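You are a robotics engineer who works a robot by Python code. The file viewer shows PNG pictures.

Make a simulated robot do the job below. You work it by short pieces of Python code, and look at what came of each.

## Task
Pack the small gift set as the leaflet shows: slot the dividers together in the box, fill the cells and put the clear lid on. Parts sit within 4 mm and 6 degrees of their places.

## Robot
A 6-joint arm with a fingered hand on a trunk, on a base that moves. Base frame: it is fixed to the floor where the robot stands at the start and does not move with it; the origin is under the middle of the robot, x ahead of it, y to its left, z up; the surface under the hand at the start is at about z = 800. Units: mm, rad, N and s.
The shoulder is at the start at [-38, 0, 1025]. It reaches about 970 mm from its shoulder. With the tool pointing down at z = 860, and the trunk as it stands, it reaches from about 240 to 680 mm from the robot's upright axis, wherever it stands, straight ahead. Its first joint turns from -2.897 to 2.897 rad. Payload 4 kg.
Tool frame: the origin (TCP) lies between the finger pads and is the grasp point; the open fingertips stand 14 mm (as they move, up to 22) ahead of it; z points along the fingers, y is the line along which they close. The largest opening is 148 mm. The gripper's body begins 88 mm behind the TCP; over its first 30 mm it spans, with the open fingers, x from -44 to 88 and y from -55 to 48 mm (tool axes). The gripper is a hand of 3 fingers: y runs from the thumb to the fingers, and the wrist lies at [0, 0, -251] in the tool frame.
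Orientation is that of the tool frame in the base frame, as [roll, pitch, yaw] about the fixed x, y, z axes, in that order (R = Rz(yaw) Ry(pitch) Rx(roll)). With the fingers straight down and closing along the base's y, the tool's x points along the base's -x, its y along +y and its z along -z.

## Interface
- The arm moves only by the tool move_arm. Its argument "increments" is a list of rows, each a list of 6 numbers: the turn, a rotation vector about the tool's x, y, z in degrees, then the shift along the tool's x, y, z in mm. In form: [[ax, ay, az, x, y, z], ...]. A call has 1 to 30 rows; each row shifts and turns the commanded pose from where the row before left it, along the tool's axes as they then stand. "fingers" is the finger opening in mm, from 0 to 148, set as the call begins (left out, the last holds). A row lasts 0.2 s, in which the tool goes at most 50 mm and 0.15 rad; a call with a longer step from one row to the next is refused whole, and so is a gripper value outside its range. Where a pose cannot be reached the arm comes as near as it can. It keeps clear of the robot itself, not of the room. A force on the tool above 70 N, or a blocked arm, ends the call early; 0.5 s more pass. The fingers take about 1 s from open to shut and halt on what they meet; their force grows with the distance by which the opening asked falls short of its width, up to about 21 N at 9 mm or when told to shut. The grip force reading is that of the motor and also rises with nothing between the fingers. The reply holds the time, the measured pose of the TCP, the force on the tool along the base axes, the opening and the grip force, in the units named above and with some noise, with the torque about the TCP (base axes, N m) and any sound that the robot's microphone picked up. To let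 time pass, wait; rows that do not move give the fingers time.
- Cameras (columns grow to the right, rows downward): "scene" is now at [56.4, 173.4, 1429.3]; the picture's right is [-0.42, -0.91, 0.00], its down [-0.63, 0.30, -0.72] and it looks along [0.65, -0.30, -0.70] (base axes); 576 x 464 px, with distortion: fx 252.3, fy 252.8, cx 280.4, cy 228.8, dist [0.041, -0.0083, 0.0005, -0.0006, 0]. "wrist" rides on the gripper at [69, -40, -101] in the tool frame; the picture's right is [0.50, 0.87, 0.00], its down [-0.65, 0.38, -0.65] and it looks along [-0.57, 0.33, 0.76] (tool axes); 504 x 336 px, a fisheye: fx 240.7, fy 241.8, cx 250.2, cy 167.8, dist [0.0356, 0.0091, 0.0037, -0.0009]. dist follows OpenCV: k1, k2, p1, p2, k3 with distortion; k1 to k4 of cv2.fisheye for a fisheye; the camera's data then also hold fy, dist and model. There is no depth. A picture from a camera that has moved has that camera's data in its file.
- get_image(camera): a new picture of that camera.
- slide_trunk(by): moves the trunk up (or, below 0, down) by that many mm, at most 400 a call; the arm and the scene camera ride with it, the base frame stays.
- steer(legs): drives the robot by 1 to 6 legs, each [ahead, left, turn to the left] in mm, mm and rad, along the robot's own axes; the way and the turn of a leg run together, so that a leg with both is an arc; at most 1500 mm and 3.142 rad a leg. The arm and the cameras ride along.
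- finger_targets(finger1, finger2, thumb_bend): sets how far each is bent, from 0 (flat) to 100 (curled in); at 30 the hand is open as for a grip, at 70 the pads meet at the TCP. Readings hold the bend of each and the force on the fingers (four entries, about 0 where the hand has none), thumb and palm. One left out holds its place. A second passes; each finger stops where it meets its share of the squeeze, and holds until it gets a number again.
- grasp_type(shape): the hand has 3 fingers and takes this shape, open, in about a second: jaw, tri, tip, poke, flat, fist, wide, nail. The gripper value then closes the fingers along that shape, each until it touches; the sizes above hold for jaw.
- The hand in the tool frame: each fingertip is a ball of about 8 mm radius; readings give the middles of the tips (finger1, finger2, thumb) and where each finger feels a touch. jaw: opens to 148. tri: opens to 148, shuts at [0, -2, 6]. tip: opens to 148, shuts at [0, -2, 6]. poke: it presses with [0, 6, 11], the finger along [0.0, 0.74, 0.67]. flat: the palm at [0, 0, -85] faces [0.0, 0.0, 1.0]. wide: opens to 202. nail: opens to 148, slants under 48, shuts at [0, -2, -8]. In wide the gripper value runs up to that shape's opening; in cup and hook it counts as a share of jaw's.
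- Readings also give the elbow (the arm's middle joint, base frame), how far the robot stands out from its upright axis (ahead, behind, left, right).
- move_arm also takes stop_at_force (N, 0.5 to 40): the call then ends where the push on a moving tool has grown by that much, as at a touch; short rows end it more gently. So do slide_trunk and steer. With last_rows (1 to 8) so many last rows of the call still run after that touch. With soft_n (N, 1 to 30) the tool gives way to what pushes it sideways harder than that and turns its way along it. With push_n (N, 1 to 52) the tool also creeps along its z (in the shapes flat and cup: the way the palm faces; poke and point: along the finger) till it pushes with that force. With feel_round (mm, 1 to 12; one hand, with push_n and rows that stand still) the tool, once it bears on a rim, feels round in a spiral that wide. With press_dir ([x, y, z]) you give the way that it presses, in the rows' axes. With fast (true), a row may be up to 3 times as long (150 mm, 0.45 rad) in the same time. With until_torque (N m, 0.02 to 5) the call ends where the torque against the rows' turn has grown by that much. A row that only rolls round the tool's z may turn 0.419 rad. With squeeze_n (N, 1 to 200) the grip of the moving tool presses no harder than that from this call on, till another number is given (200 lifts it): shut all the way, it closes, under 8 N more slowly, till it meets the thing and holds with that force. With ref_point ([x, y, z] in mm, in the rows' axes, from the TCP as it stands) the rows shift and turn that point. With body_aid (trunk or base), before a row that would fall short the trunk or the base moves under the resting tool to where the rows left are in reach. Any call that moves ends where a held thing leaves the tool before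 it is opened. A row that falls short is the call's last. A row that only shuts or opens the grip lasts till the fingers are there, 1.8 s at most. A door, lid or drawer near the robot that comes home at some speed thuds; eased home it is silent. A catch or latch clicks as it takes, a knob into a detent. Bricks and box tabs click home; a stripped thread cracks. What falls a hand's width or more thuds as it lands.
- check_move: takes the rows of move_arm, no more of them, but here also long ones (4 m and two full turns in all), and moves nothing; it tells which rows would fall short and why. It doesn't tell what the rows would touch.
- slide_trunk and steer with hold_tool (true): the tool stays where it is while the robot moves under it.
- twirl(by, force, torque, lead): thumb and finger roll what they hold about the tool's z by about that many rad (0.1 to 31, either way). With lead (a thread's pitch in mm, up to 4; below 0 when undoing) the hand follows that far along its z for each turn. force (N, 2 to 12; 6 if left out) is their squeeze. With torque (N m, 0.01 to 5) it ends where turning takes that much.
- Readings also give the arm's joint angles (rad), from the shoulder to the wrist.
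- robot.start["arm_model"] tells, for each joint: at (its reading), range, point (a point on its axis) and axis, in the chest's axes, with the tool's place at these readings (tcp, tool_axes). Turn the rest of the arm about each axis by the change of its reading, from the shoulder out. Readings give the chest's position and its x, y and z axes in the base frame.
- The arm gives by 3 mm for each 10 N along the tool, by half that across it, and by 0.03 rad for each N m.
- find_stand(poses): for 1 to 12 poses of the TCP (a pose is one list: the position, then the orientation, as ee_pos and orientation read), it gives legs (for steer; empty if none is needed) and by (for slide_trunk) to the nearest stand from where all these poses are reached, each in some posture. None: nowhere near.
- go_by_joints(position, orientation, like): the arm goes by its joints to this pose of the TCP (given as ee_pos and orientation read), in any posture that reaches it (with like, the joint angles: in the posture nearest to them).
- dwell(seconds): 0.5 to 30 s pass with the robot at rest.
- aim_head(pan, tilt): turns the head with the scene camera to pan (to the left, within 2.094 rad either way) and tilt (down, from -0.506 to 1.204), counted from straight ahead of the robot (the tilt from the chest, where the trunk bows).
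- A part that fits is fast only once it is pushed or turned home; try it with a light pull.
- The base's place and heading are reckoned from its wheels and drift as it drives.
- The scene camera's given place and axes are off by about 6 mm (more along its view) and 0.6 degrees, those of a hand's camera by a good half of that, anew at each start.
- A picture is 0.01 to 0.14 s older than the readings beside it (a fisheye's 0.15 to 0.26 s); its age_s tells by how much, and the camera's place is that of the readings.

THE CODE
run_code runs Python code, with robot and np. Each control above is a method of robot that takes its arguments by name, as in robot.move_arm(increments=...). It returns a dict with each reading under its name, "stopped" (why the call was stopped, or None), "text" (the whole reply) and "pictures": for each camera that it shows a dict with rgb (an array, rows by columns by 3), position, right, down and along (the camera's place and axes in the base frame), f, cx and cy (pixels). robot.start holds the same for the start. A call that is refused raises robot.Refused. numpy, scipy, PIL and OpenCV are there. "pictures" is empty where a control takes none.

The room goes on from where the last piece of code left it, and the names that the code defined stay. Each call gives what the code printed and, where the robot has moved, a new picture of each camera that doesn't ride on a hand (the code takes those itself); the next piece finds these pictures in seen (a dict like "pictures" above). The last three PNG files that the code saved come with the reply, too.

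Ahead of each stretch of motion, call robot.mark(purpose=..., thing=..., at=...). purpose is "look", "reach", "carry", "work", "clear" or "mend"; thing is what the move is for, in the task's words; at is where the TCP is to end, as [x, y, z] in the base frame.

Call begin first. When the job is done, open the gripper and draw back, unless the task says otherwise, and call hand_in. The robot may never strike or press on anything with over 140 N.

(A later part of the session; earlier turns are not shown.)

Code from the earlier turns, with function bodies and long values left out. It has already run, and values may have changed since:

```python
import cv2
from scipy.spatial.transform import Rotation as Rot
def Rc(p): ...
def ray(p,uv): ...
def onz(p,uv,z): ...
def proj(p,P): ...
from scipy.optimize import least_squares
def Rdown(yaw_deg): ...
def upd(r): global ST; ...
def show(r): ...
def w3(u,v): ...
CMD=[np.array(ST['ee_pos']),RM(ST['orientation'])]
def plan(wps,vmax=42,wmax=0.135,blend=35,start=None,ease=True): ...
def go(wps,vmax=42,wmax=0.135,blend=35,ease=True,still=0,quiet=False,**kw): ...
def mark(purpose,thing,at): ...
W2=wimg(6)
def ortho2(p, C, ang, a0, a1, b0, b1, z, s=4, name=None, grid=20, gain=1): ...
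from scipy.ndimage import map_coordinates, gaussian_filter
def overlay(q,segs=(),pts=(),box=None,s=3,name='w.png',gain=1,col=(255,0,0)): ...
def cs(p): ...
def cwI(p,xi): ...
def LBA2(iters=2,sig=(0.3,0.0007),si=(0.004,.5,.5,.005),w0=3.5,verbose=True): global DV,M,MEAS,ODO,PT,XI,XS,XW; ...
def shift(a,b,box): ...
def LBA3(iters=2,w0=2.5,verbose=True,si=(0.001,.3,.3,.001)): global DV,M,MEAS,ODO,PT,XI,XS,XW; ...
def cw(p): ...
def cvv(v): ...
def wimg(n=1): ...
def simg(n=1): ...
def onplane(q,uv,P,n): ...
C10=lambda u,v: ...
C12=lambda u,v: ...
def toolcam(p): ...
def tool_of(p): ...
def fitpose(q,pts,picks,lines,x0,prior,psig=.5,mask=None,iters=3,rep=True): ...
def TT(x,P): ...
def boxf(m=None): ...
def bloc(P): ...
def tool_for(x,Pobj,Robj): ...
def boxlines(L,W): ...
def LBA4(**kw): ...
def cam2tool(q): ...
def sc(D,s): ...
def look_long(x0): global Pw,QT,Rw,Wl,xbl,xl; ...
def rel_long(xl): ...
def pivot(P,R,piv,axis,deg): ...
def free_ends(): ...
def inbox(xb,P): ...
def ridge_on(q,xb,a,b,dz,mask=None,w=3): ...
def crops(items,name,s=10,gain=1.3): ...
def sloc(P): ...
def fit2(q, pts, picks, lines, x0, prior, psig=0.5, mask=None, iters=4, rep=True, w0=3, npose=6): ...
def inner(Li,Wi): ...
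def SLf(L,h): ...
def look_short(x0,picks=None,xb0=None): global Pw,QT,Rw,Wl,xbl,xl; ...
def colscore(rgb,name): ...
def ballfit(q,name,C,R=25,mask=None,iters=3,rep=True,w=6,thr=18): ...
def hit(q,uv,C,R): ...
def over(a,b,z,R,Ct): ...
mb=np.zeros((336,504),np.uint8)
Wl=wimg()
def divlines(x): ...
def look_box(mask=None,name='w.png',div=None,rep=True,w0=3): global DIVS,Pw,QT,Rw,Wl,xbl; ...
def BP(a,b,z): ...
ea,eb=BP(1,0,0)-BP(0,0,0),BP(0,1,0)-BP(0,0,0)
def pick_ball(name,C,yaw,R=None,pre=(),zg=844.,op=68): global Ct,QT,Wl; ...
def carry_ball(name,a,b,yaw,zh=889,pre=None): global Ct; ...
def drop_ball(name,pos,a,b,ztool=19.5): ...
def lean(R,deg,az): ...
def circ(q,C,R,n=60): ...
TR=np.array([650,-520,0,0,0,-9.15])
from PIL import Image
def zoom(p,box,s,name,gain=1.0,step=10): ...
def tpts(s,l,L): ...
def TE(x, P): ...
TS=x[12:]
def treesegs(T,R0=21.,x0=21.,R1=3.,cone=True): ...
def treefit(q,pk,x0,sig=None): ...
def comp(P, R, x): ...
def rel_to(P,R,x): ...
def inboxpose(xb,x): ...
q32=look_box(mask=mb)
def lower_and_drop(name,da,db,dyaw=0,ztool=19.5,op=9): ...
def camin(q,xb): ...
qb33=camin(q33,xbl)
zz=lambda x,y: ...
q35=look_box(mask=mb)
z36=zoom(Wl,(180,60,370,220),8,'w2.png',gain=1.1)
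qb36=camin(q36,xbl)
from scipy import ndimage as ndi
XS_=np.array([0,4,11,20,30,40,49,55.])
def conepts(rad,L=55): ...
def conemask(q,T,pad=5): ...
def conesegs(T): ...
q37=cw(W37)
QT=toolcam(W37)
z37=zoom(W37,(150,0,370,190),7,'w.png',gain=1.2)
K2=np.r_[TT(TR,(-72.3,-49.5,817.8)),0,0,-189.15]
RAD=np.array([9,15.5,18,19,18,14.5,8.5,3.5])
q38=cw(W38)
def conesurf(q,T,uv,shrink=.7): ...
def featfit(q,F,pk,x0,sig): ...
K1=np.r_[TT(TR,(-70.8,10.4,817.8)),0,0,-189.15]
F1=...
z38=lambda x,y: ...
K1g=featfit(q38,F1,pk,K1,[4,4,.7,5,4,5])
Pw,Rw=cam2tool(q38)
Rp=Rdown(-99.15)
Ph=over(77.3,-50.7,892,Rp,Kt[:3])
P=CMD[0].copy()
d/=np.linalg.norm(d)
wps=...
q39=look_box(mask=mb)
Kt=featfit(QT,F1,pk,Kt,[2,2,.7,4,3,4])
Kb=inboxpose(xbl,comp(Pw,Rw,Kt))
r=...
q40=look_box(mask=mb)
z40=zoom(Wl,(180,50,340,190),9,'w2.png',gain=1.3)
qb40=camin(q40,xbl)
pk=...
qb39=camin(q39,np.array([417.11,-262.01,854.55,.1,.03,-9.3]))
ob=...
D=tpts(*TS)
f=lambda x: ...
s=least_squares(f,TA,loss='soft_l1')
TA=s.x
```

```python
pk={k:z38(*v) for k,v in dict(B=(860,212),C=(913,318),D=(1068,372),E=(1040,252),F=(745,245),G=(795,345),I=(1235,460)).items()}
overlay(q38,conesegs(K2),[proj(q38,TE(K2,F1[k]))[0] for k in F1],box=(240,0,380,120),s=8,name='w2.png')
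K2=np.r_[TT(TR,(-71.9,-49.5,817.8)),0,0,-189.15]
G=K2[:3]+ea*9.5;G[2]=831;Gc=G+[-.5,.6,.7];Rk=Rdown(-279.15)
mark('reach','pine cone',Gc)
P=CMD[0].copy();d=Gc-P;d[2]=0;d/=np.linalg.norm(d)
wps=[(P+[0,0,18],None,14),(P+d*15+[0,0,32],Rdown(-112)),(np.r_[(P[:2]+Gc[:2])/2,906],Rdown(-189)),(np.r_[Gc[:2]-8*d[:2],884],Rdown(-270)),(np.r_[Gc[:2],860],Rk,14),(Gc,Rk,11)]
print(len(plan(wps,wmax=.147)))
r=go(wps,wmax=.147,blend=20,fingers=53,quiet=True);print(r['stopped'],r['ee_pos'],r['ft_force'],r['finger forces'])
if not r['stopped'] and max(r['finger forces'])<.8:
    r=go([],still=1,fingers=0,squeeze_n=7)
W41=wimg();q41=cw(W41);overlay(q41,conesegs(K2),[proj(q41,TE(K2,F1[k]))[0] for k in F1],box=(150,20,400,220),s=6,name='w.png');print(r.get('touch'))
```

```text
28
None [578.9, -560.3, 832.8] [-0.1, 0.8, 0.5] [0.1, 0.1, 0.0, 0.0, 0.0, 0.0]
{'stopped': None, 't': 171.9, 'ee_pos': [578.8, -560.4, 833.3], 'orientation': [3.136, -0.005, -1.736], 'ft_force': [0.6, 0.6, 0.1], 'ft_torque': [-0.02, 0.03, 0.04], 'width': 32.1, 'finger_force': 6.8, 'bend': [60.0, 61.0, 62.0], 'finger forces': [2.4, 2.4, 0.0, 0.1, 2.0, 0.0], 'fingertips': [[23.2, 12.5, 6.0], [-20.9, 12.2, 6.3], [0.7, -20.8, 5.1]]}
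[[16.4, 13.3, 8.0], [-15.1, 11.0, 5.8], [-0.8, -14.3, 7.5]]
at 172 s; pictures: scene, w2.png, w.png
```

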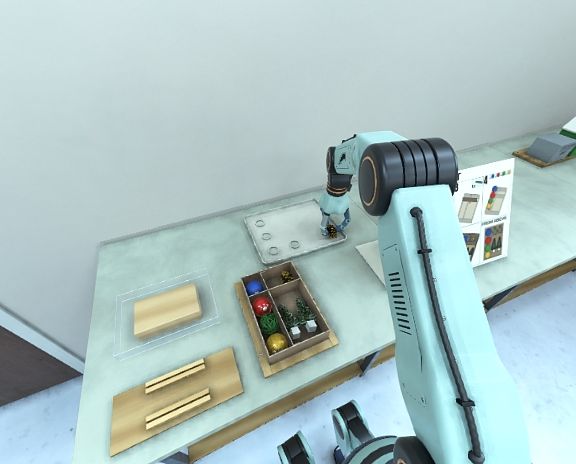

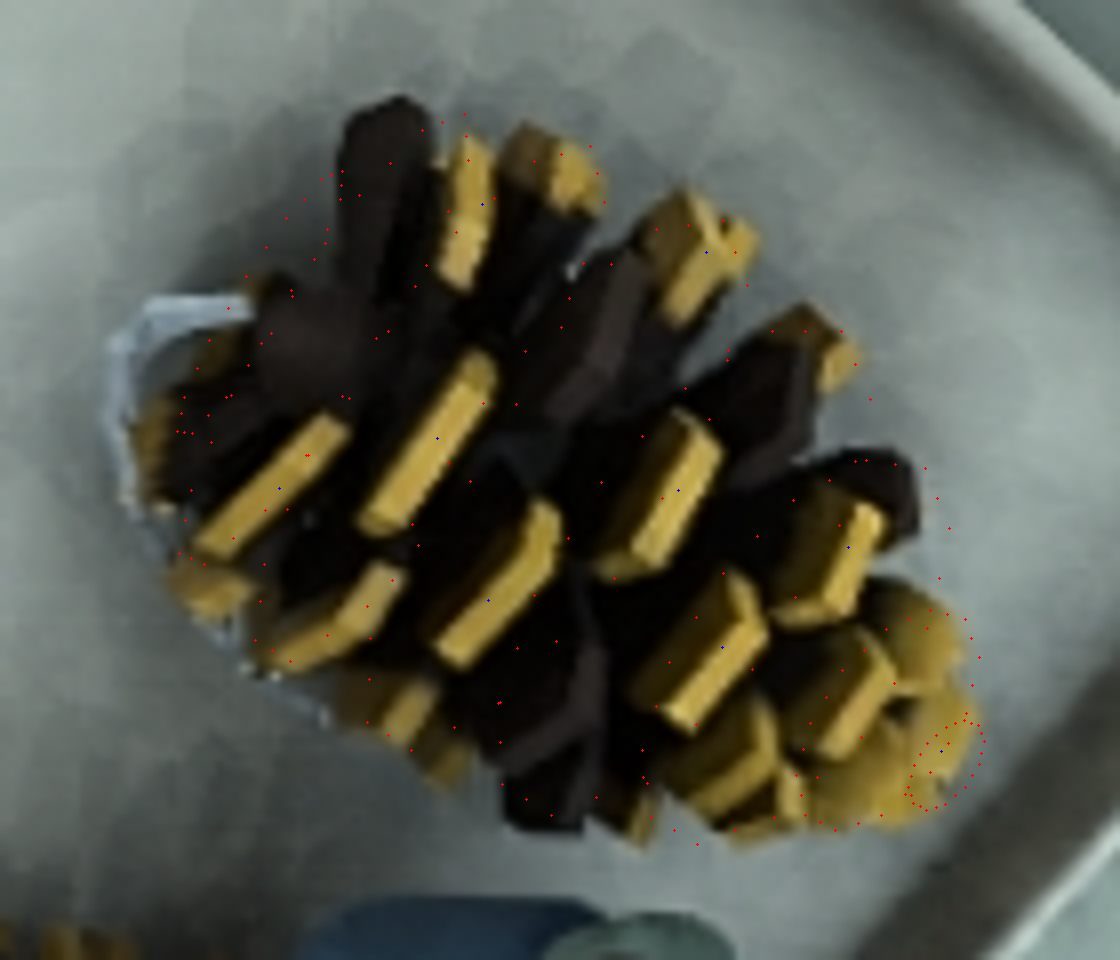

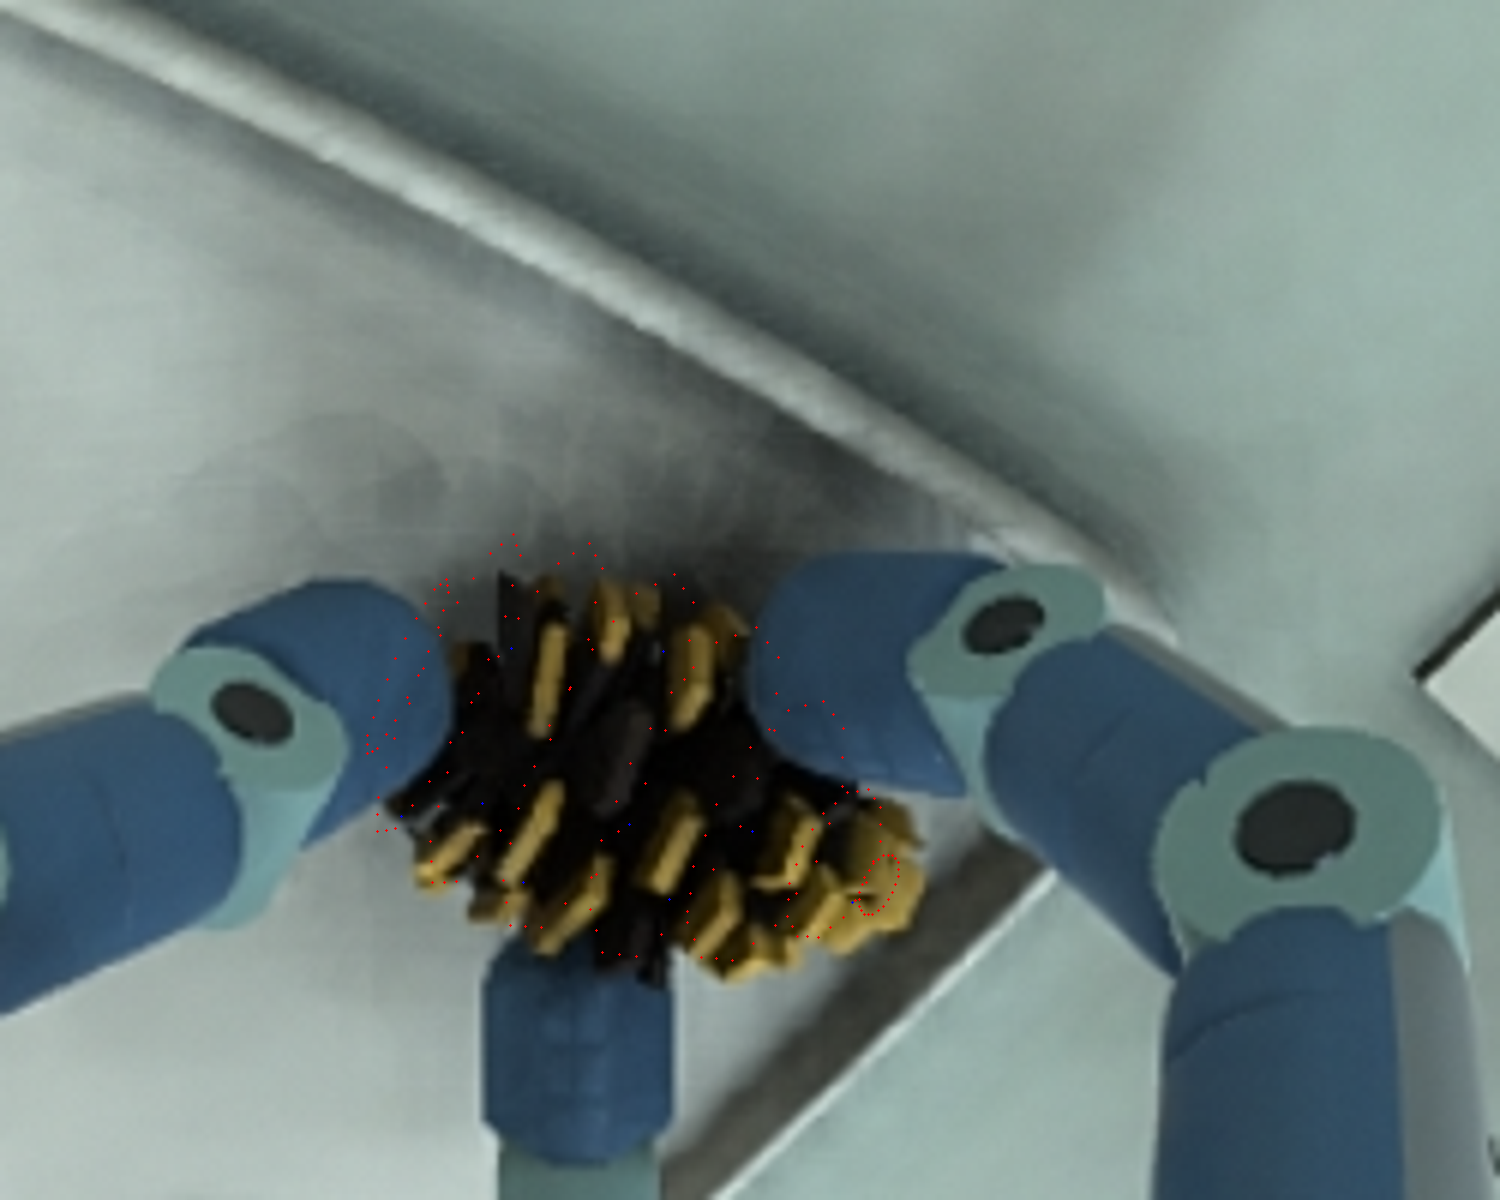

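```python
pk={k:z38(*v) for k,v in dict(A=(547,680),B=(531,832),C=(673,843),D=(794,850),E=(694,677),F=(450,852),G=(575,905),H=(718,925)).items()}
K2g=featfit(q41,F1,pk,K2,[4,4,.7,5,4,5]);Pw,Rw=cam2tool(q41);Kt=rel_to(Pw,Rw,K2g);print(Kt)
Rp=Rdown(-99.15-(90-Kt[5]));Ph=over(78.5,-5.3,892,Rp,Kt[:3])
mark('carry','pine cone',np.r_[Ph[:2],873])
P=CMD[0].copy();d=Ph-P;d[2]=0;d/=np.linalg.norm(d)
wps=[(P+[0,0,24],None,10),(np.r_[P[:2]+14*d[:2],900],Rdown(-268),24),(np.r_[(P[:2]+Ph[:2])/2,912],Rdown(-189)),(np.r_[Ph[:2]-14*d[:2],908],Rdown(-110)),(Ph,Rp,12)]
print(len(plan(wps,wmax=.147)))
r=go(wps,wmax=.147,blend=30,still=2)
q42=look_box(mask=mb);W42=Wl
overlay(QT,conesegs(Kt),[proj(QT,TE(Kt,F1[k]))[0] for k in F1],box=(150,20,400,220),s=6,name='w2.png')
```

```text
fit [ 565.7 -555.2  817.7   -4.2   -1.5 -185.5] res [ 0.3 -0.  -0.5 -0.   0.   0.3  0.1 -0.3  0.5 -0.1  0.1  0.1 -0.4  1.
 -0.2 -0.9]
[  0.   14.5  15.  175.5   1.1  86.1]
27
{'stopped': None, 't': 177.9, 'ee_pos': [480.8, -277.6, 891.7], 'orientation': [-3.141, 0.001, 1.337], 'ft_force': [0.5, 0.4, -0.5], 'ft_torque': [-0.03, -0.03, -0.04], 'width': 31.6, 'finger_force': 7.1, 'bend': [61.0, 62.0, 63.0], 'finger forces': [6.0, 6.3, 0.0, 0.0, 3.2, 0.0], 'fingertips': [[21.5, 12.9, 4.8], [-21.7, 12.1, 5.3], [0.0, -19.5, 6.9]]}
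pose [416.81, -261.92, 853.45, 0.0, 0.01, -9.14, 19.23, 1.01, 46.01, -0.47] sd [0.17, 0.11, 0.11, 0.12, 0.11, 0.08, 0.11, 0.08, 0.16, 0.12]
   [(0, 47, 0.0, 0.09), (1, 30, 0.0, 0.15), (2, 58, -0.0, 0.09), (3, 60, -0.0, 0.1), (4, 98, 0.08, 0.07), (5, 99, -0.09, 0.07), (6, 21, -0.1, 0.09), (7, 25, 0.0, 0.1), (8, 57, -0.1, 0.14), (9, 64, 0.05, 0.29)]
tool in box [64.3 -3.8 36.8] cmd in box [64.3 -6.3 38.6] dividers [19.2  1.  46.  -0.5]
at 178 s; pictures: scene, w.png, w2.png
```

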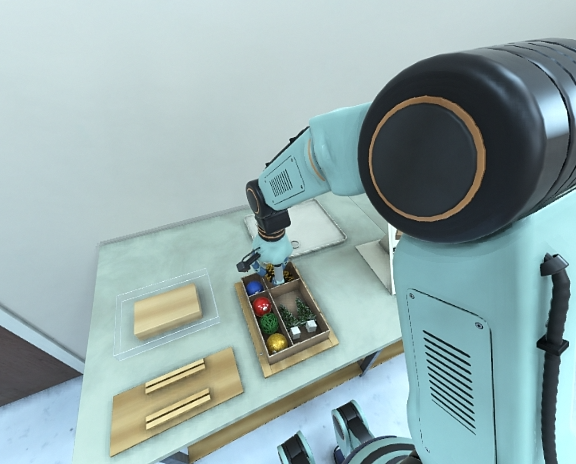

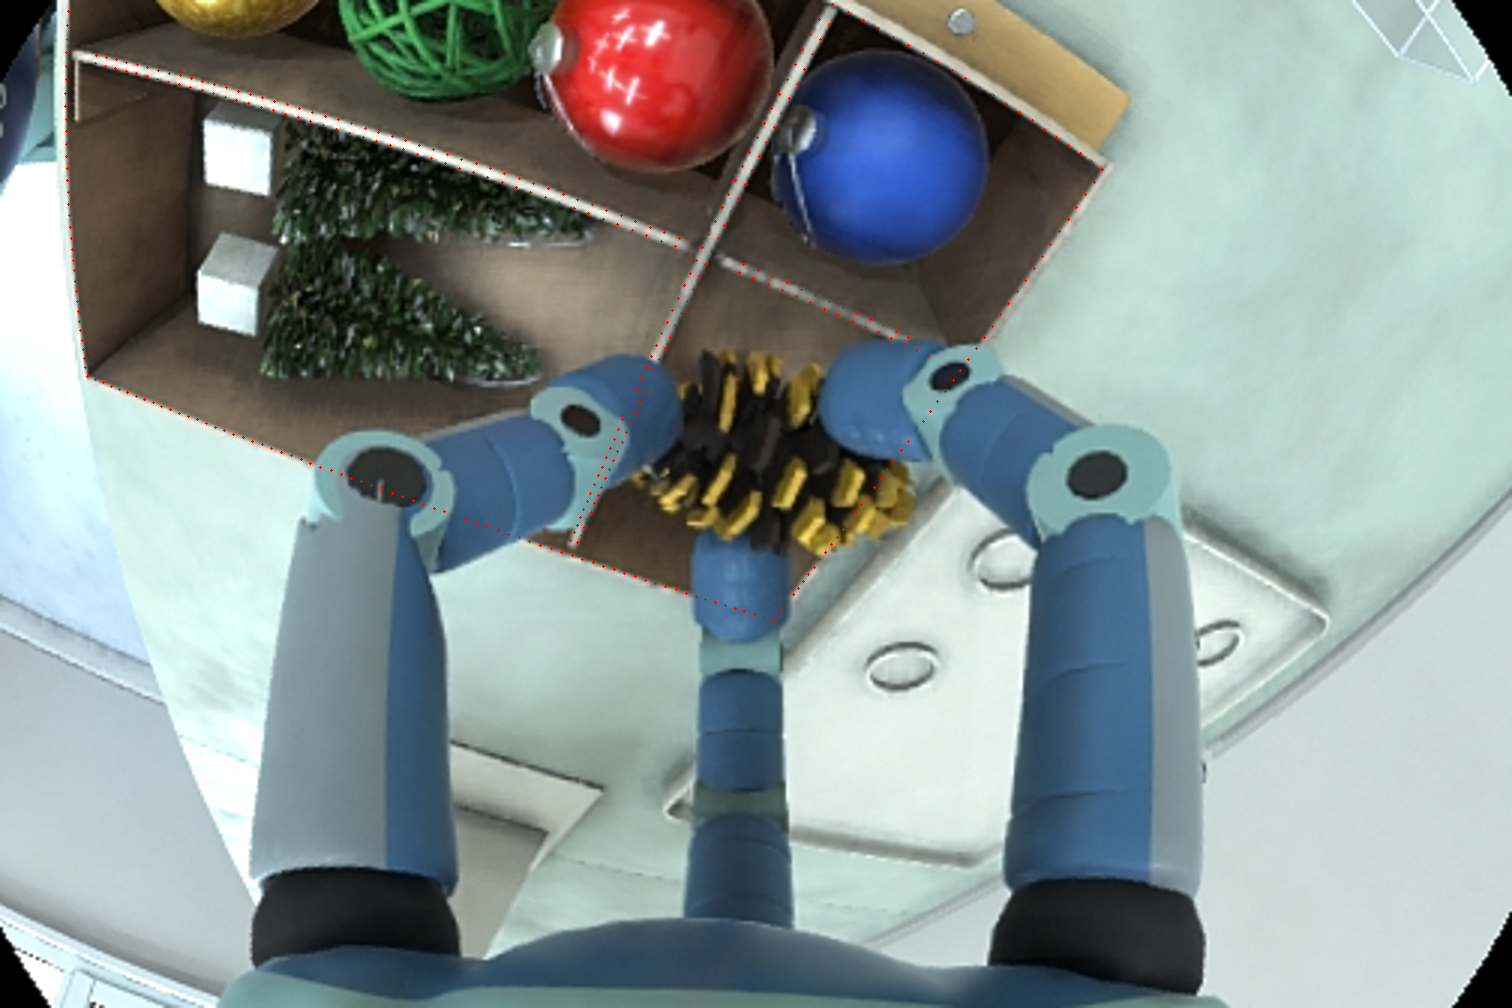

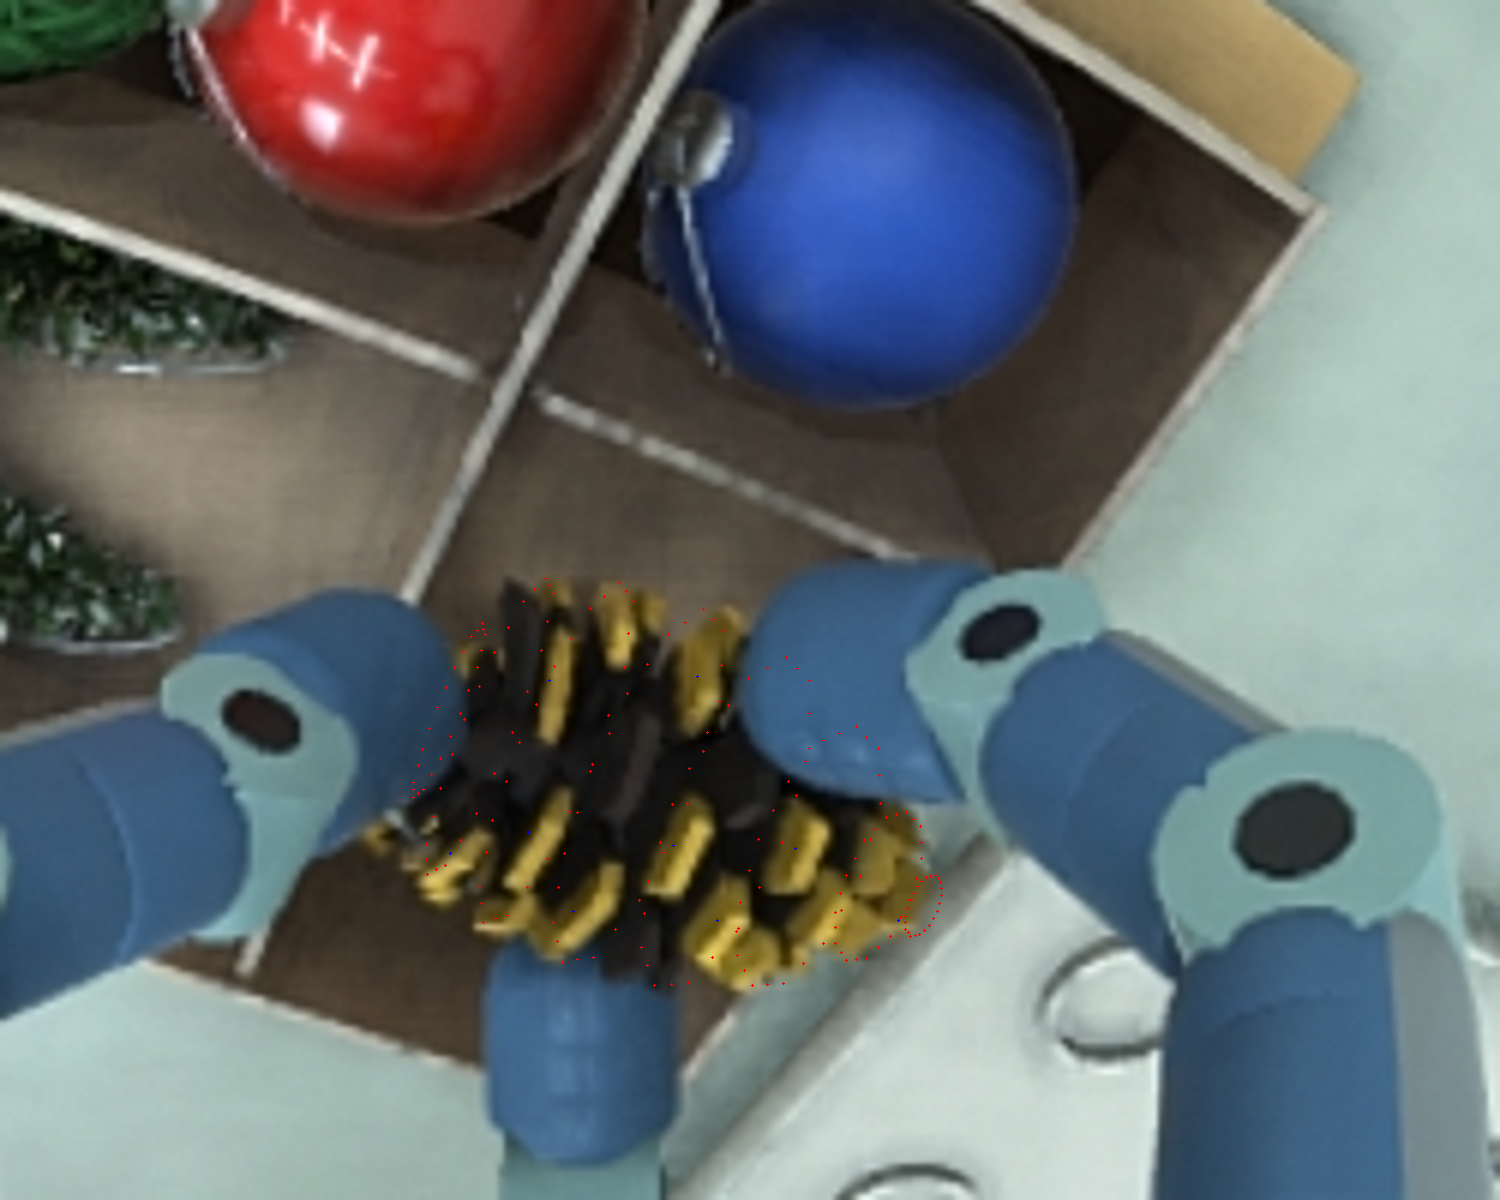

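```python
pk={k:z38(*v) for k,v in dict(A=(557,686),B=(540,839),C=(682,847),D=(803,850),E=(702,683),G=(587,913),H=(724,925)).items()}
Kt=featfit(QT,F1,pk,Kt,[2,2,.7,4,3,4])
Kb=inboxpose(xbl,comp(Pw,Rw,Kt));print('cone in box',Kb)
r=lower_and_drop('pine cone',78.6-Kb[0],-5.8-Kb[1],dyaw=-Kb[5]*.7,ztool=18.3)
if not r['stopped'] and np.linalg.norm(r['ft_force'])<1.6:
    mark('clear','pine cone',CMD[0])
    r=go([],still=4,fingers=round(r['width']+12))
q43=look_box(mask=mb);W43=Wl
z43=zoom(Wl,(170,60,330,200),9,'w2.png',gain=1.3)
```

```text
fit [ -0.5  15.6  15.3 174.1   0.9  85.6] res [ 0.   0.1 -0.2 -0.2  0.1  0.2 -0.1  0.1  0.2 -0.3 -0.6  0.5  0.5 -0.4]
cone in box [79.9 -5.5 21.5 -6.  -0.9 -0. ]
None [478.9, -277.8, 872.5] [-0.2, 0.0, -0.7] [6.1, 6.3, 0.1, 0.1, 3.1, 0.1]
{'stopped': None, 't': 181.1, 'ee_pos': [478.8, -277.8, 872.6], 'orientation': [-3.141, 0.001, 1.335], 'ft_force': [0.9, 0.0, 0.6], 'ft_torque': [0.0, 0.0, 0.0], 'width': 44.8, 'finger_force': 0.1, 'bend': [58.0, 58.0, 58.0], 'finger forces': [0.0, 0.1, 0.0, 0.0, 0.1, 0.1], 'fingertips': [[25.8, 15.0, 6.3], [-26.2, 15.8, 5.7], [0.8, -30.2, 6.2]]}
pose [416.72, -263.04, 853.93, -0.05, -0.07, -9.13, 19.1, 1.09, 46.02, -0.53] sd [0.19, 0.11, 0.1, 0.12, 0.11, 0.08, 0.15, 0.1, 0.18, 0.1]
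   [(0, 53, -0.0, 0.07), (1, 67, 0.09, 0.22), (2, 73, -0.11, 0.1), (3, 59, 0.08, 0.15), (4, 107, 0.08, 0.08), (5, 108, -0.09, 0.06), (8, 69, -0.1, 0.11), (9, 65, 0.1, 0.1)]
tool in box [62.4 -5.1 19.4] cmd in box [62.9 -5.5 19.5] dividers [19.1  1.1 46.  -0.5]
at 181 s; pictures: scene, w.png, w2.png
```

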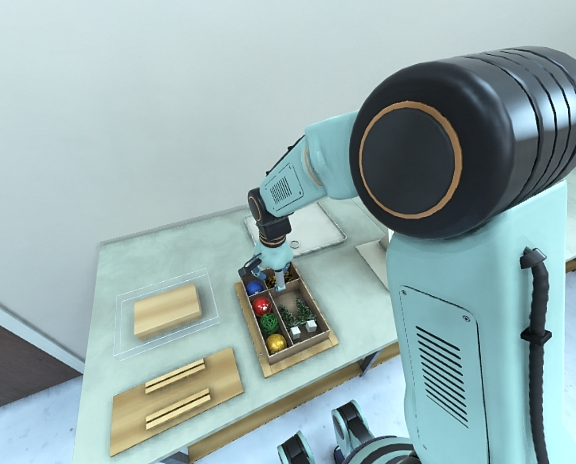

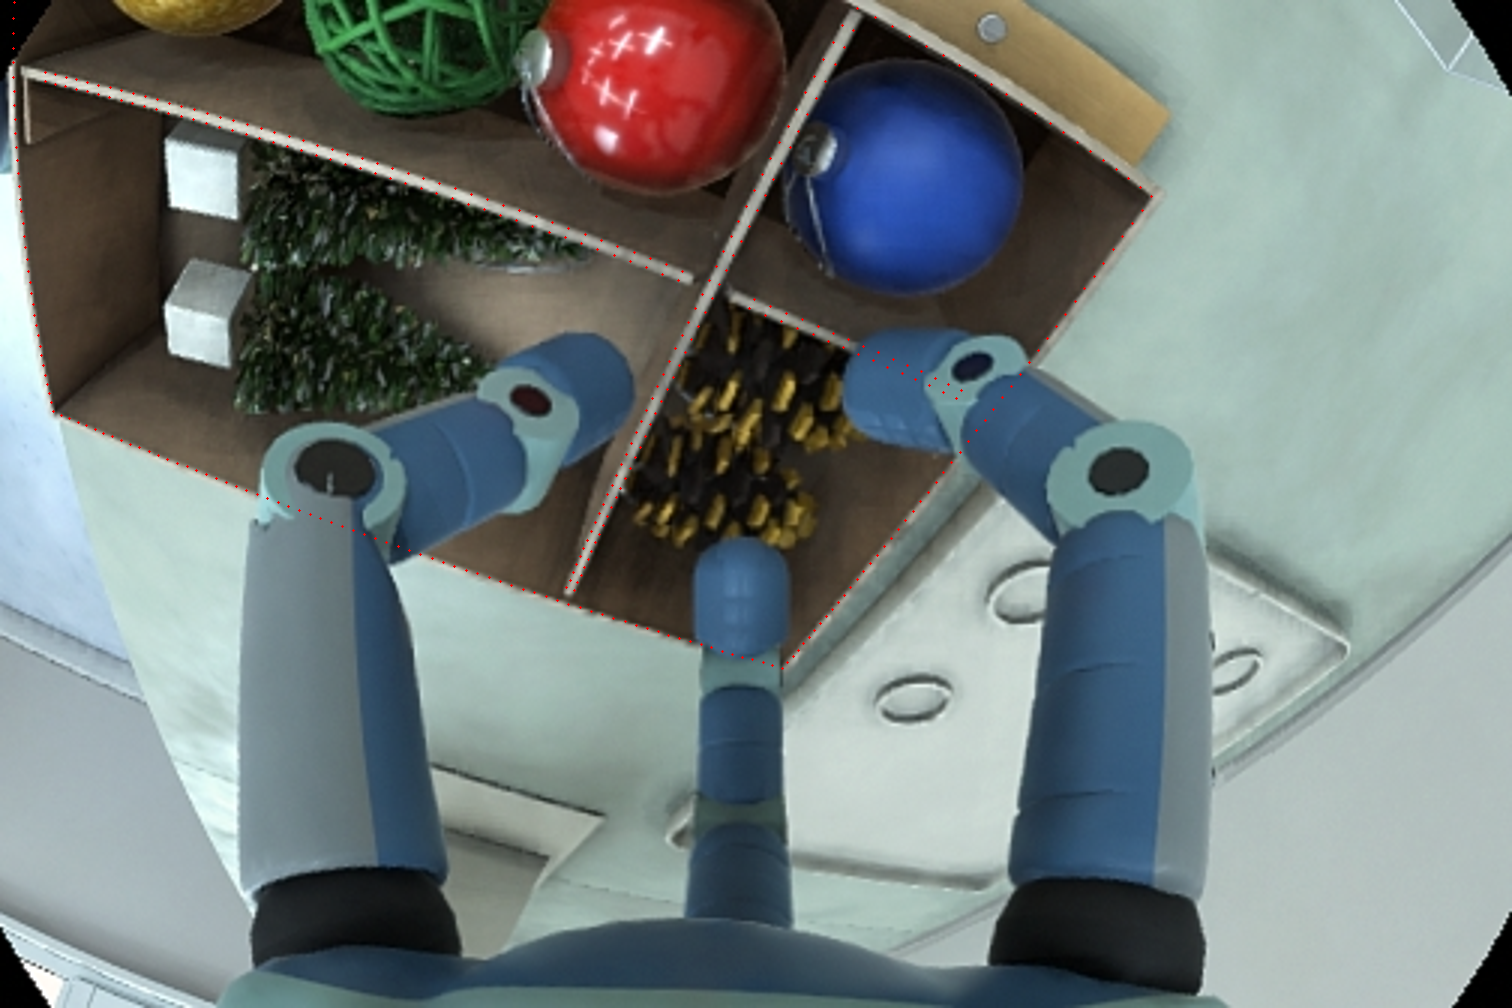

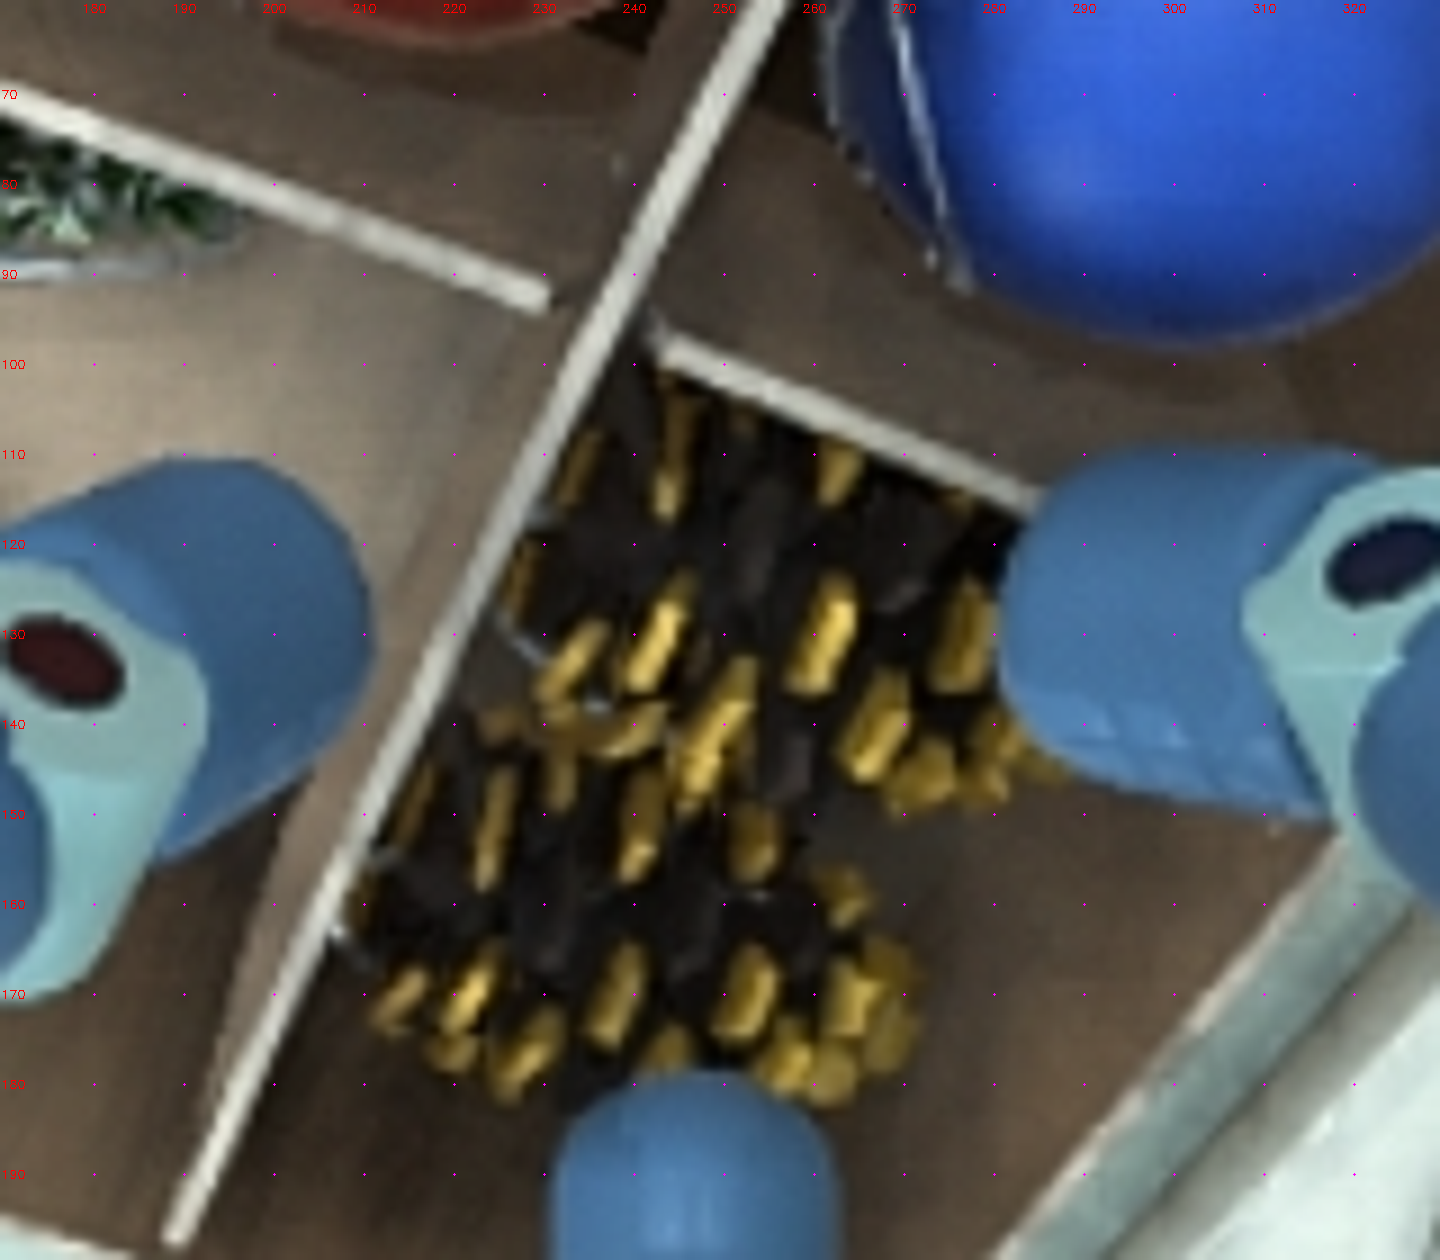

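```python
qb43=camin(q43,xbl)
pk={k:z43(*v) for k,v in dict(A=(675,458),B=(657,635),C=(825,635),D=(965,640),F=(573,665),G=(717,730),H=(877,730)).items()}
KB=featfit(qb43,F1,pk,[79,-6,-36.5,0,1,0],[4,4,1,12,5,8])
pk={k:z43(*v) for k,v in dict(A=(496,828),B=(473,990),C=(618,997),D=(752,992),E=(644,828),F=(400,1000),G=(530,1055)).items()}
KA=featfit(qb43,F1,pk,[80,-51,-36.5,0,1,0],[4,4,1,12,5,8])
ortho2(qb43,np.zeros(2),0,-110,115,-80,80,-30,5,'o1.png',10,1.4)
for q_,xb_,nm_,c0 in ((q35,[416.38,-262.14,853.49,0,.22,-9.23],'gold',(-82,46,-28)),(q35,[416.38,-262.14,853.49,0,.22,-9.23],'green',(-28,45,-28)),(q35,[416.38,-262.14,853.49,0,.22,-9.23],'red',(20,47,-28)),(q43,xbl,'red',(20,47,-28)),(q43,xbl,'blue',(76,48,-28))):
    qq_=camin(q_,np.array(xb_))
    try:
        C,d,al=ballfit(qq_,nm_,np.array(c0,float),24.,thr=10,w=9);print(nm_,C,qq_['position']+d*(-29.5-qq_['position'][2])/d[2])
    except Exception as e: print(nm_,e)
```

```text
fit [ 81.4 -11.2 -37.2  -2.2  -0.4   2.9] res [-0.3 -0.1 -0.  -0.2  0.1  0.5  0.6  0.1 -0.5  0.2 -0.3 -0.4  0.8 -0.1]
fit [ 81.3 -49.9 -37.1   0.8   0.1   1. ] res [-0.7  0.4  0.1 -0.5  0.3  0.1  0.2  0.2  0.2 -0.9  0.  -0.1 -0.5  0.5]
gold n 77 inl 74 C [-82.6  46.  -25.6]
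gold [-82.6  46.  -25.6] [-82.3  45.9 -29.5]
green n 81 inl 57 C [-27.1  43.9 -30. ]
green [-27.1  43.9 -30. ] [-27.3  43.9 -29.5]
red n 66 inl 56 C [ 19.8  46.4 -26.5]
red [ 19.8  46.4 -26.5] [ 21.8  46.3 -29.5]
red n 34 inl 18 C [ 19.6  49.1 -30.2]
red [ 19.6  49.1 -30.2] [ 19.7  49.2 -29.5]
blue n 67 inl 55 C [ 74.1  48.2 -26.5]
blue [ 74.1  48.2 -26.5] [ 75.   47.7 -29.5]
at 181 s; pictures: o1.png
```

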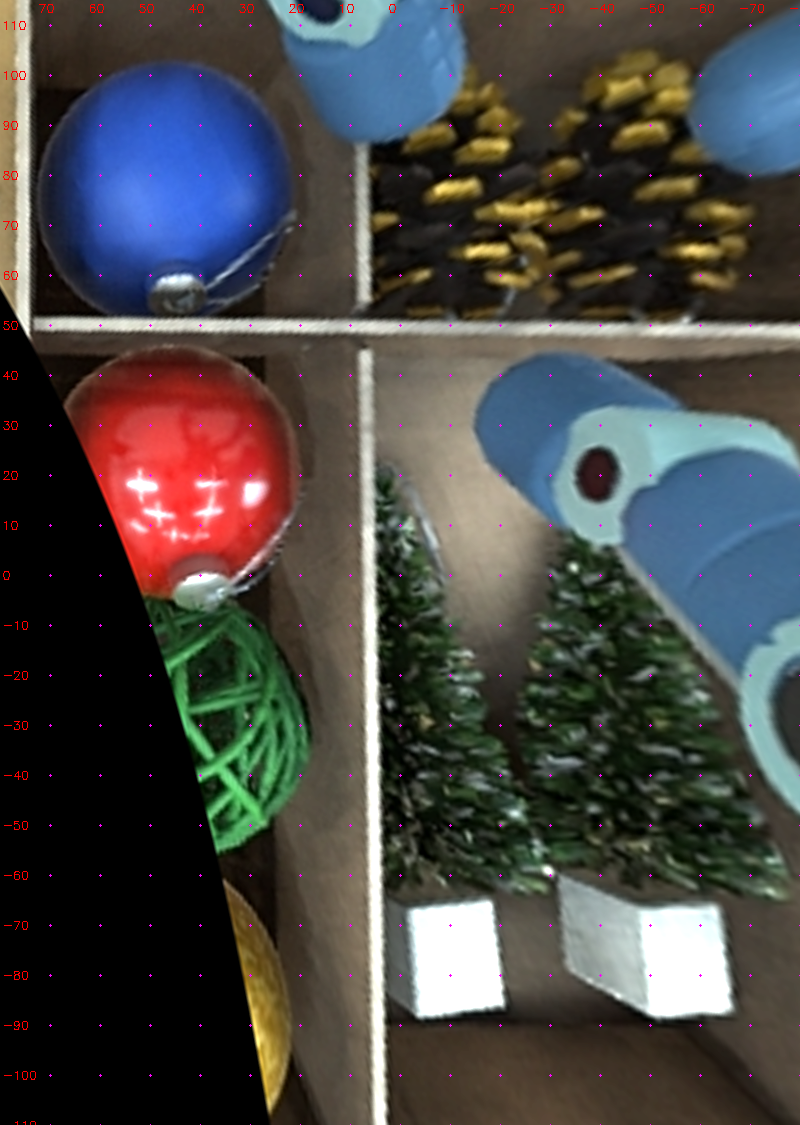

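```python
QB={32:camin(q32,np.array([416.5,-263.77,853.75,.01,.06,-9.29])),33:qb33,35:camin(q35,np.array([416.38,-262.14,853.49,0,.22,-9.23])),36:qb36,39:qb39,40:qb40,42:camin(q42,np.array([416.81,-261.92,853.45,0,.01,-9.14])),43:qb43}
for nm_,c0,vs in (('gold',(-82,46,-28),(35,36)),('green',(-28,45,-28),(32,33,35,36,42,43)),('red',(20,47,-28),(32,33,35,36,42,43)),('blue',(76,48,-28),(32,33,35,36,42,43))):
    A=np.zeros((3,3));b=np.zeros(3);out=[]
    for v in vs:
        qq_=QB[v]
        try: C,d,al=ballfit(qq_,nm_,np.array(c0,float),24.,thr=10,w=6,rep=False)
        except Exception as e: continue
        Mx=np.eye(3)-np.outer(d,d);A+=Mx;b+=Mx@qq_['position'];out.append((v,(qq_['position']+d*(-28.5-qq_['position'][2])/d[2])[:2].round(1).tolist(),round(C[2],1)))
    print(nm_,np.linalg.solve(A,b),out)
# tab of the long divider
for uv in ((1105,235),(1065,293),(1117,228)): print(onz(qb40,w3(*uv),-4)[0],onz(qb40,w3(*uv),-8)[0])
z2=zoom(W2,(200,85,300,200),10,'w2.png',gain=1)
```

```text
gold [-81.8  45.8 -34.4] [(35, [-82.3, 46.0], np.float64(-25.7)), (36, [-82.4, 46.0], np.float64(-25.7))]
green [-27.5  44.2 -28.6] [(32, [-27.5, 43.9], np.float64(-27.9)), (33, [-27.4, 44.1], np.float64(-28.9)), (35, [-27.6, 43.9], np.float64(-29.8)), (36, [-27.3, 44.2], np.float64(-28.0)), (42, [-27.5, 44.4], np.float64(-30.3)), (43, [-27.5, 44.6], np.float64(-29.7))]
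red [ 20.4  47.3 -27.9] [(32, [21.3, 46.6], np.float64(-26.8)), (33, [21.4, 46.6], np.float64(-27.2)), (35, [21.1, 46.3], np.float64(-26.5)), (36, [21.1, 46.0], np.float64(-24.0)), (42, [20.0, 49.2], np.float64(-32.2)), (43, [19.9, 49.2], np.float64(-30.3))]
blue [ 74.1  48.1 -25.9] [(32, [76.8, 48.2], np.float64(-30.7)), (33, [77.0, 48.3], np.float64(-30.6)), (35, [77.7, 47.9], np.float64(-35.4)), (36, [76.5, 48.1], np.float64(-28.8)), (42, [74.7, 47.9], np.float64(-27.0)), (43, [74.7, 47.9], np.float64(-26.3))]
[105.4  18.8  -4. ] [107.9  18.6  -8. ]
[106.4   5.2  -4. ] [109.    4.6  -8. ]
[106.5  21.3  -4. ] [109.   21.1  -8. ]
at 181 s; pictures: w2.png
```

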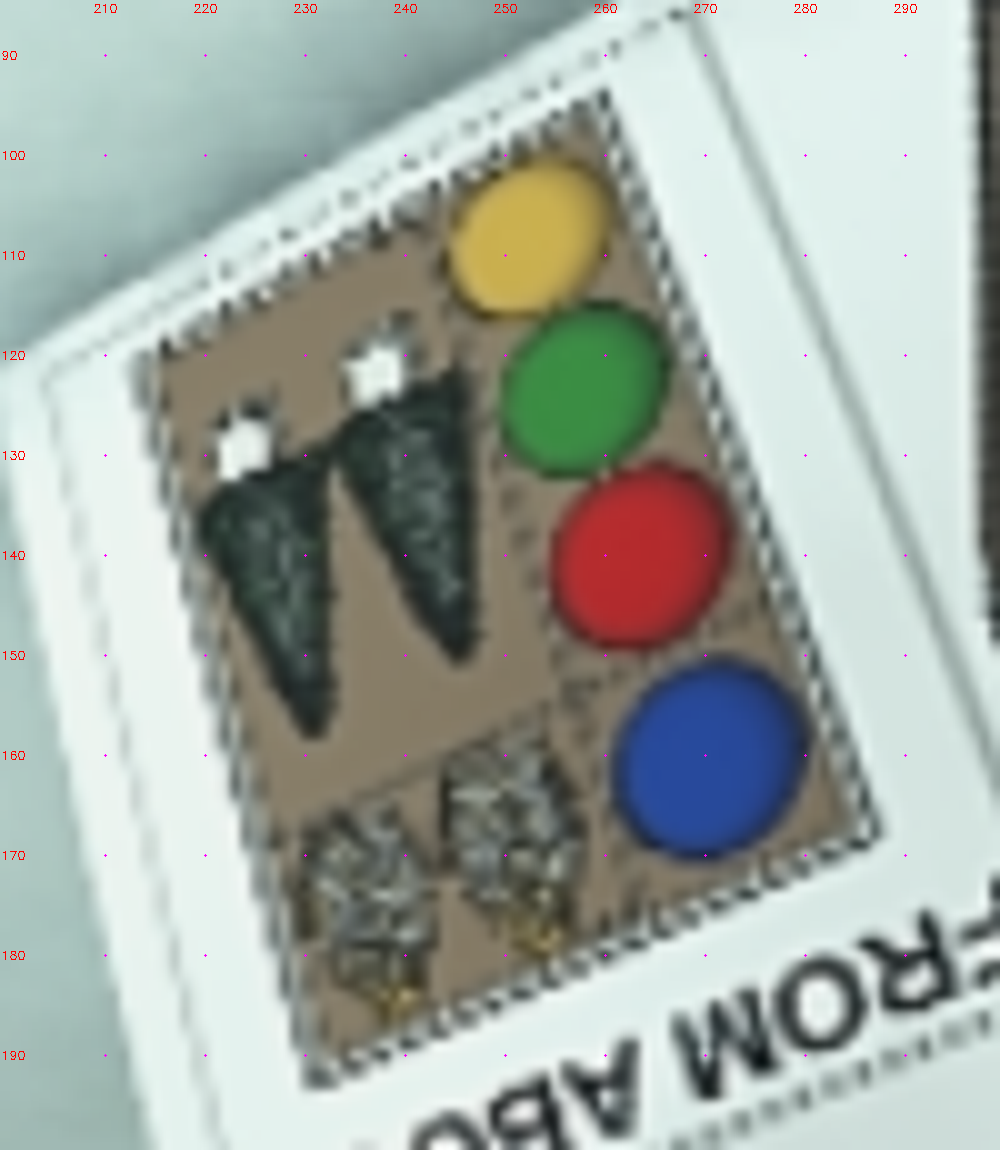

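```python
qL=cw(W2)
def und(uv): 
    d=ray(qL,uv)@Rc(qL);return d[:,:2]/d[:,2:]
g_=W2['rgb'].astype(float).mean(2)
cor={'NL':z2(605,92),'NR':z2(140,358),'FR':z2(310,1090),'FL':z2(882,835)}
# outline: first dark dip coming from the white paper, fitted as straight lines in the undistorted picture
def side(a,b,c):
    a,b,c=map(np.array,(a,b,c));ua,ub=und([a,b]);out=[]
    for t in np.linspace(.05,.95,60):
        u=ua+t*(ub-ua);p=proj(qL,qL['position']+Rc(qL)@np.r_[u,1]*100)[0];n=np.array([-(b-a)[1],(b-a)[0]]);n/=np.linalg.norm(n)
        if n@(c-p)<0:n=-n
        ss=np.linspace(-4,7,111);out.append(map_coordinates(g_,[p[1]+ss*n[1],p[0]+ss*n[0]],order=1))
    return ss,np.array(out)
cen=np.mean(list(cor.values()),0)
H_=cv2.getPerspectiveTransform(np.float32([[-112.5,78.7],[-112.5,-78.7],[112.5,-78.7],[112.5,78.7]]),np.float32(und([cor[k] for k in ('NL','NR','FR','FL')])))
A_,B_=np.meshgrid(np.arange(125,-125,-.25),np.arange(90,-90,-.25),indexing='ij')
u=cv2.perspectiveTransform(np.c_[A_.ravel(),B_.ravel()][None],H_)[0];uv=proj(qL,qL['position']+np.c_[u,np.ones(len(u))]@Rc(qL).T*100).astype(np.float32).reshape(*A_.shape,2)
im=cv2.remap(W2['rgb'],uv[...,0],uv[...,1],cv2.INTER_CUBIC);f_=im.astype(float);gi=f_.mean(2)
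for nm_,m in (('blue',f_[...,2]-f_[...,0]>35),('red',f_[...,0]-f_[...,1]>75),('green',f_[...,1]-f_[...,0]>35),('gold',(f_[...,0]-f_[...,2]>72)&(f_[...,1]>130)&(A_<0))):
    lab,n=ndi.label(m);m=lab==np.argmax(np.bincount(lab.ravel())[1:])+1;print(nm_,A_[m].mean().round(1),B_[m].mean().round(1),'d',(2*np.sqrt(m.sum()/16/np.pi)).round(1),np.ptp(A_[m]),np.ptp(B_[m]))
for nm_,sel in (('treeL',(A_>-45)&(A_<30)&(B_>-28)&(B_<15)),('treeR',(A_>-45)&(A_<30)&(B_<-28)&(B_>-71))):
    m=sel&(f_[...,0]<85);print(nm_,B_[m].mean().round(1),A_[m].max())
im2=im.copy()
for a in range(-100,101,20):
    for b in range(-80,81,20): cv2.circle(im2,(int((90-b)*4),int((125-a)*4)),1,(255,0,255),-1)
Image.fromarray(im2).save('o1.png')
import matplotlib;matplotlib.use('Agg');import matplotlib.pyplot as plt
fig,axs=plt.subplots(2,1,figsize=(14,8));aa=A_[:,0];bb=B_[0]
for lo_,hi_ in ((-70,10),(25,70)): axs[0].plot(aa,gi[:,(bb>lo_)&(bb<hi_)].mean(1))
for lo_,hi_ in ((-105,-85),(28,42),(60,90),(-100,100)): axs[1].plot(bb,gi[(aa>lo_)&(aa<hi_)].mean(0))
for a_ in axs: a_.grid();a_.xaxis.set_major_locator(plt.MultipleLocator(10))
fig.savefig('o2.png',dpi=100)
```

```text
blue 77.4 44.8 d 46.9 46.5 47.25
red 20.5 44.1 d 43.4 43.5 42.75
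green -30.2 44.3 d 44.8 44.75 44.75
gold -81.5 43.5 d 43.1 43.5 42.25
treeL -6.6 25.25
treeR -51.7 25.75
Traceback (most recent call last):
  File "code116", line 27, in <module>
    import matplotlib;matplotlib.use('Agg');import matplotlib.pyplot as plt
    ^^^^^^^^^^^^^^^^^
ModuleNotFoundError: No module named 'matplotlib'
at 181 s; pictures: o1.png
```

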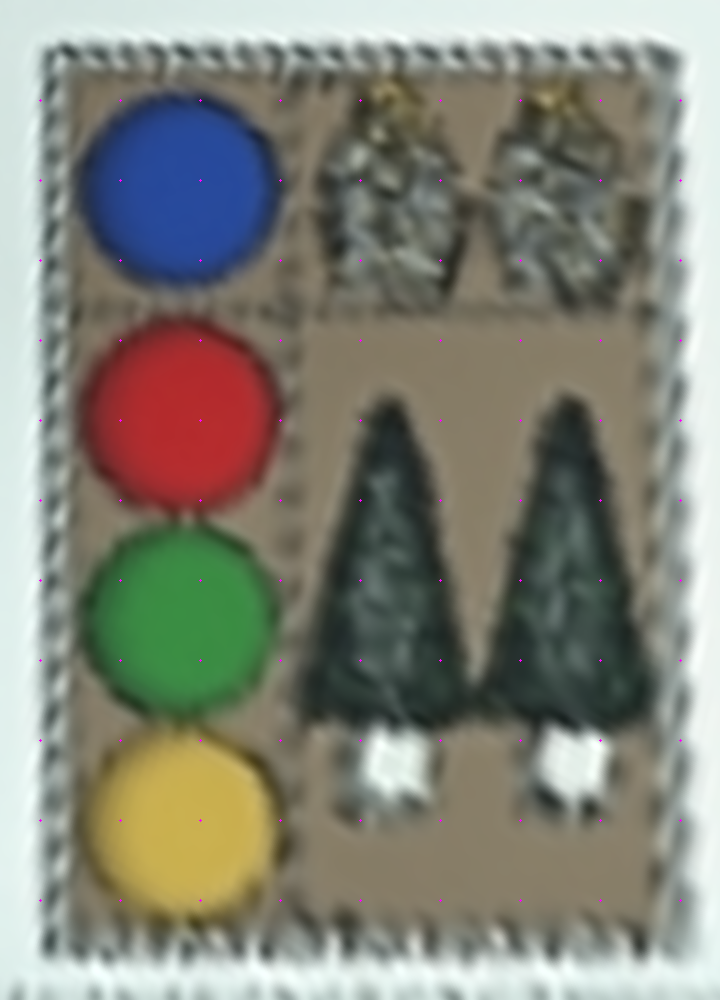

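```python
tip2=np.array([-26.2,15.3,6.]);t_=inbox(xbl,Pw+Rw@tip2);print('tip2 in box',t_)
P1=CMD[0]+(76.5-t_[0])*ea+(-30-t_[1])*eb+[0,0,12]
mark('mend','pine cone',P1+[0,0,-43])
r=go([(P1,None,8)],ease=False,quiet=True)
r=upd(robot.finger_targets(finger1=4,thumb_bend=4));show(r)
Wt=wimg();Image.fromarray(Wt['rgb']).resize((1512,1008),Image.LANCZOS).save('w.png')
print([inbox(xbl,CMD[0]+CMD[1]@np.array(t)) for t in r['fingertips']])
```

```text
tip2 in box [ 75.6 -32.4  13.4]
{'stopped': None, 't': 183.2, 'ee_pos': [480.0, -277.1, 885.4], 'orientation': [-3.141, 0.001, 1.335], 'ft_force': [0.1, 0.8, -0.6], 'ft_torque': [0.0, 0.0, 0.0], 'width': 74.9, 'finger_force': 0.0, 'bend': [48.0, 58.0, 47.0], 'finger forces': [0.0, 0.1, 0.0, 0.1, 0.0, 0.0], 'fingertips': [[42.1, 24.2, 8.0], [-26.2, 15.8, 5.7], [0.3, -56.1, 7.1]]}
[array([90.8, 37.2, 23.5]), array([ 77.8, -30.3,  25.8]), array([ 7.9,  1. , 24.5])]
at 183 s; pictures: scene, w.png
```

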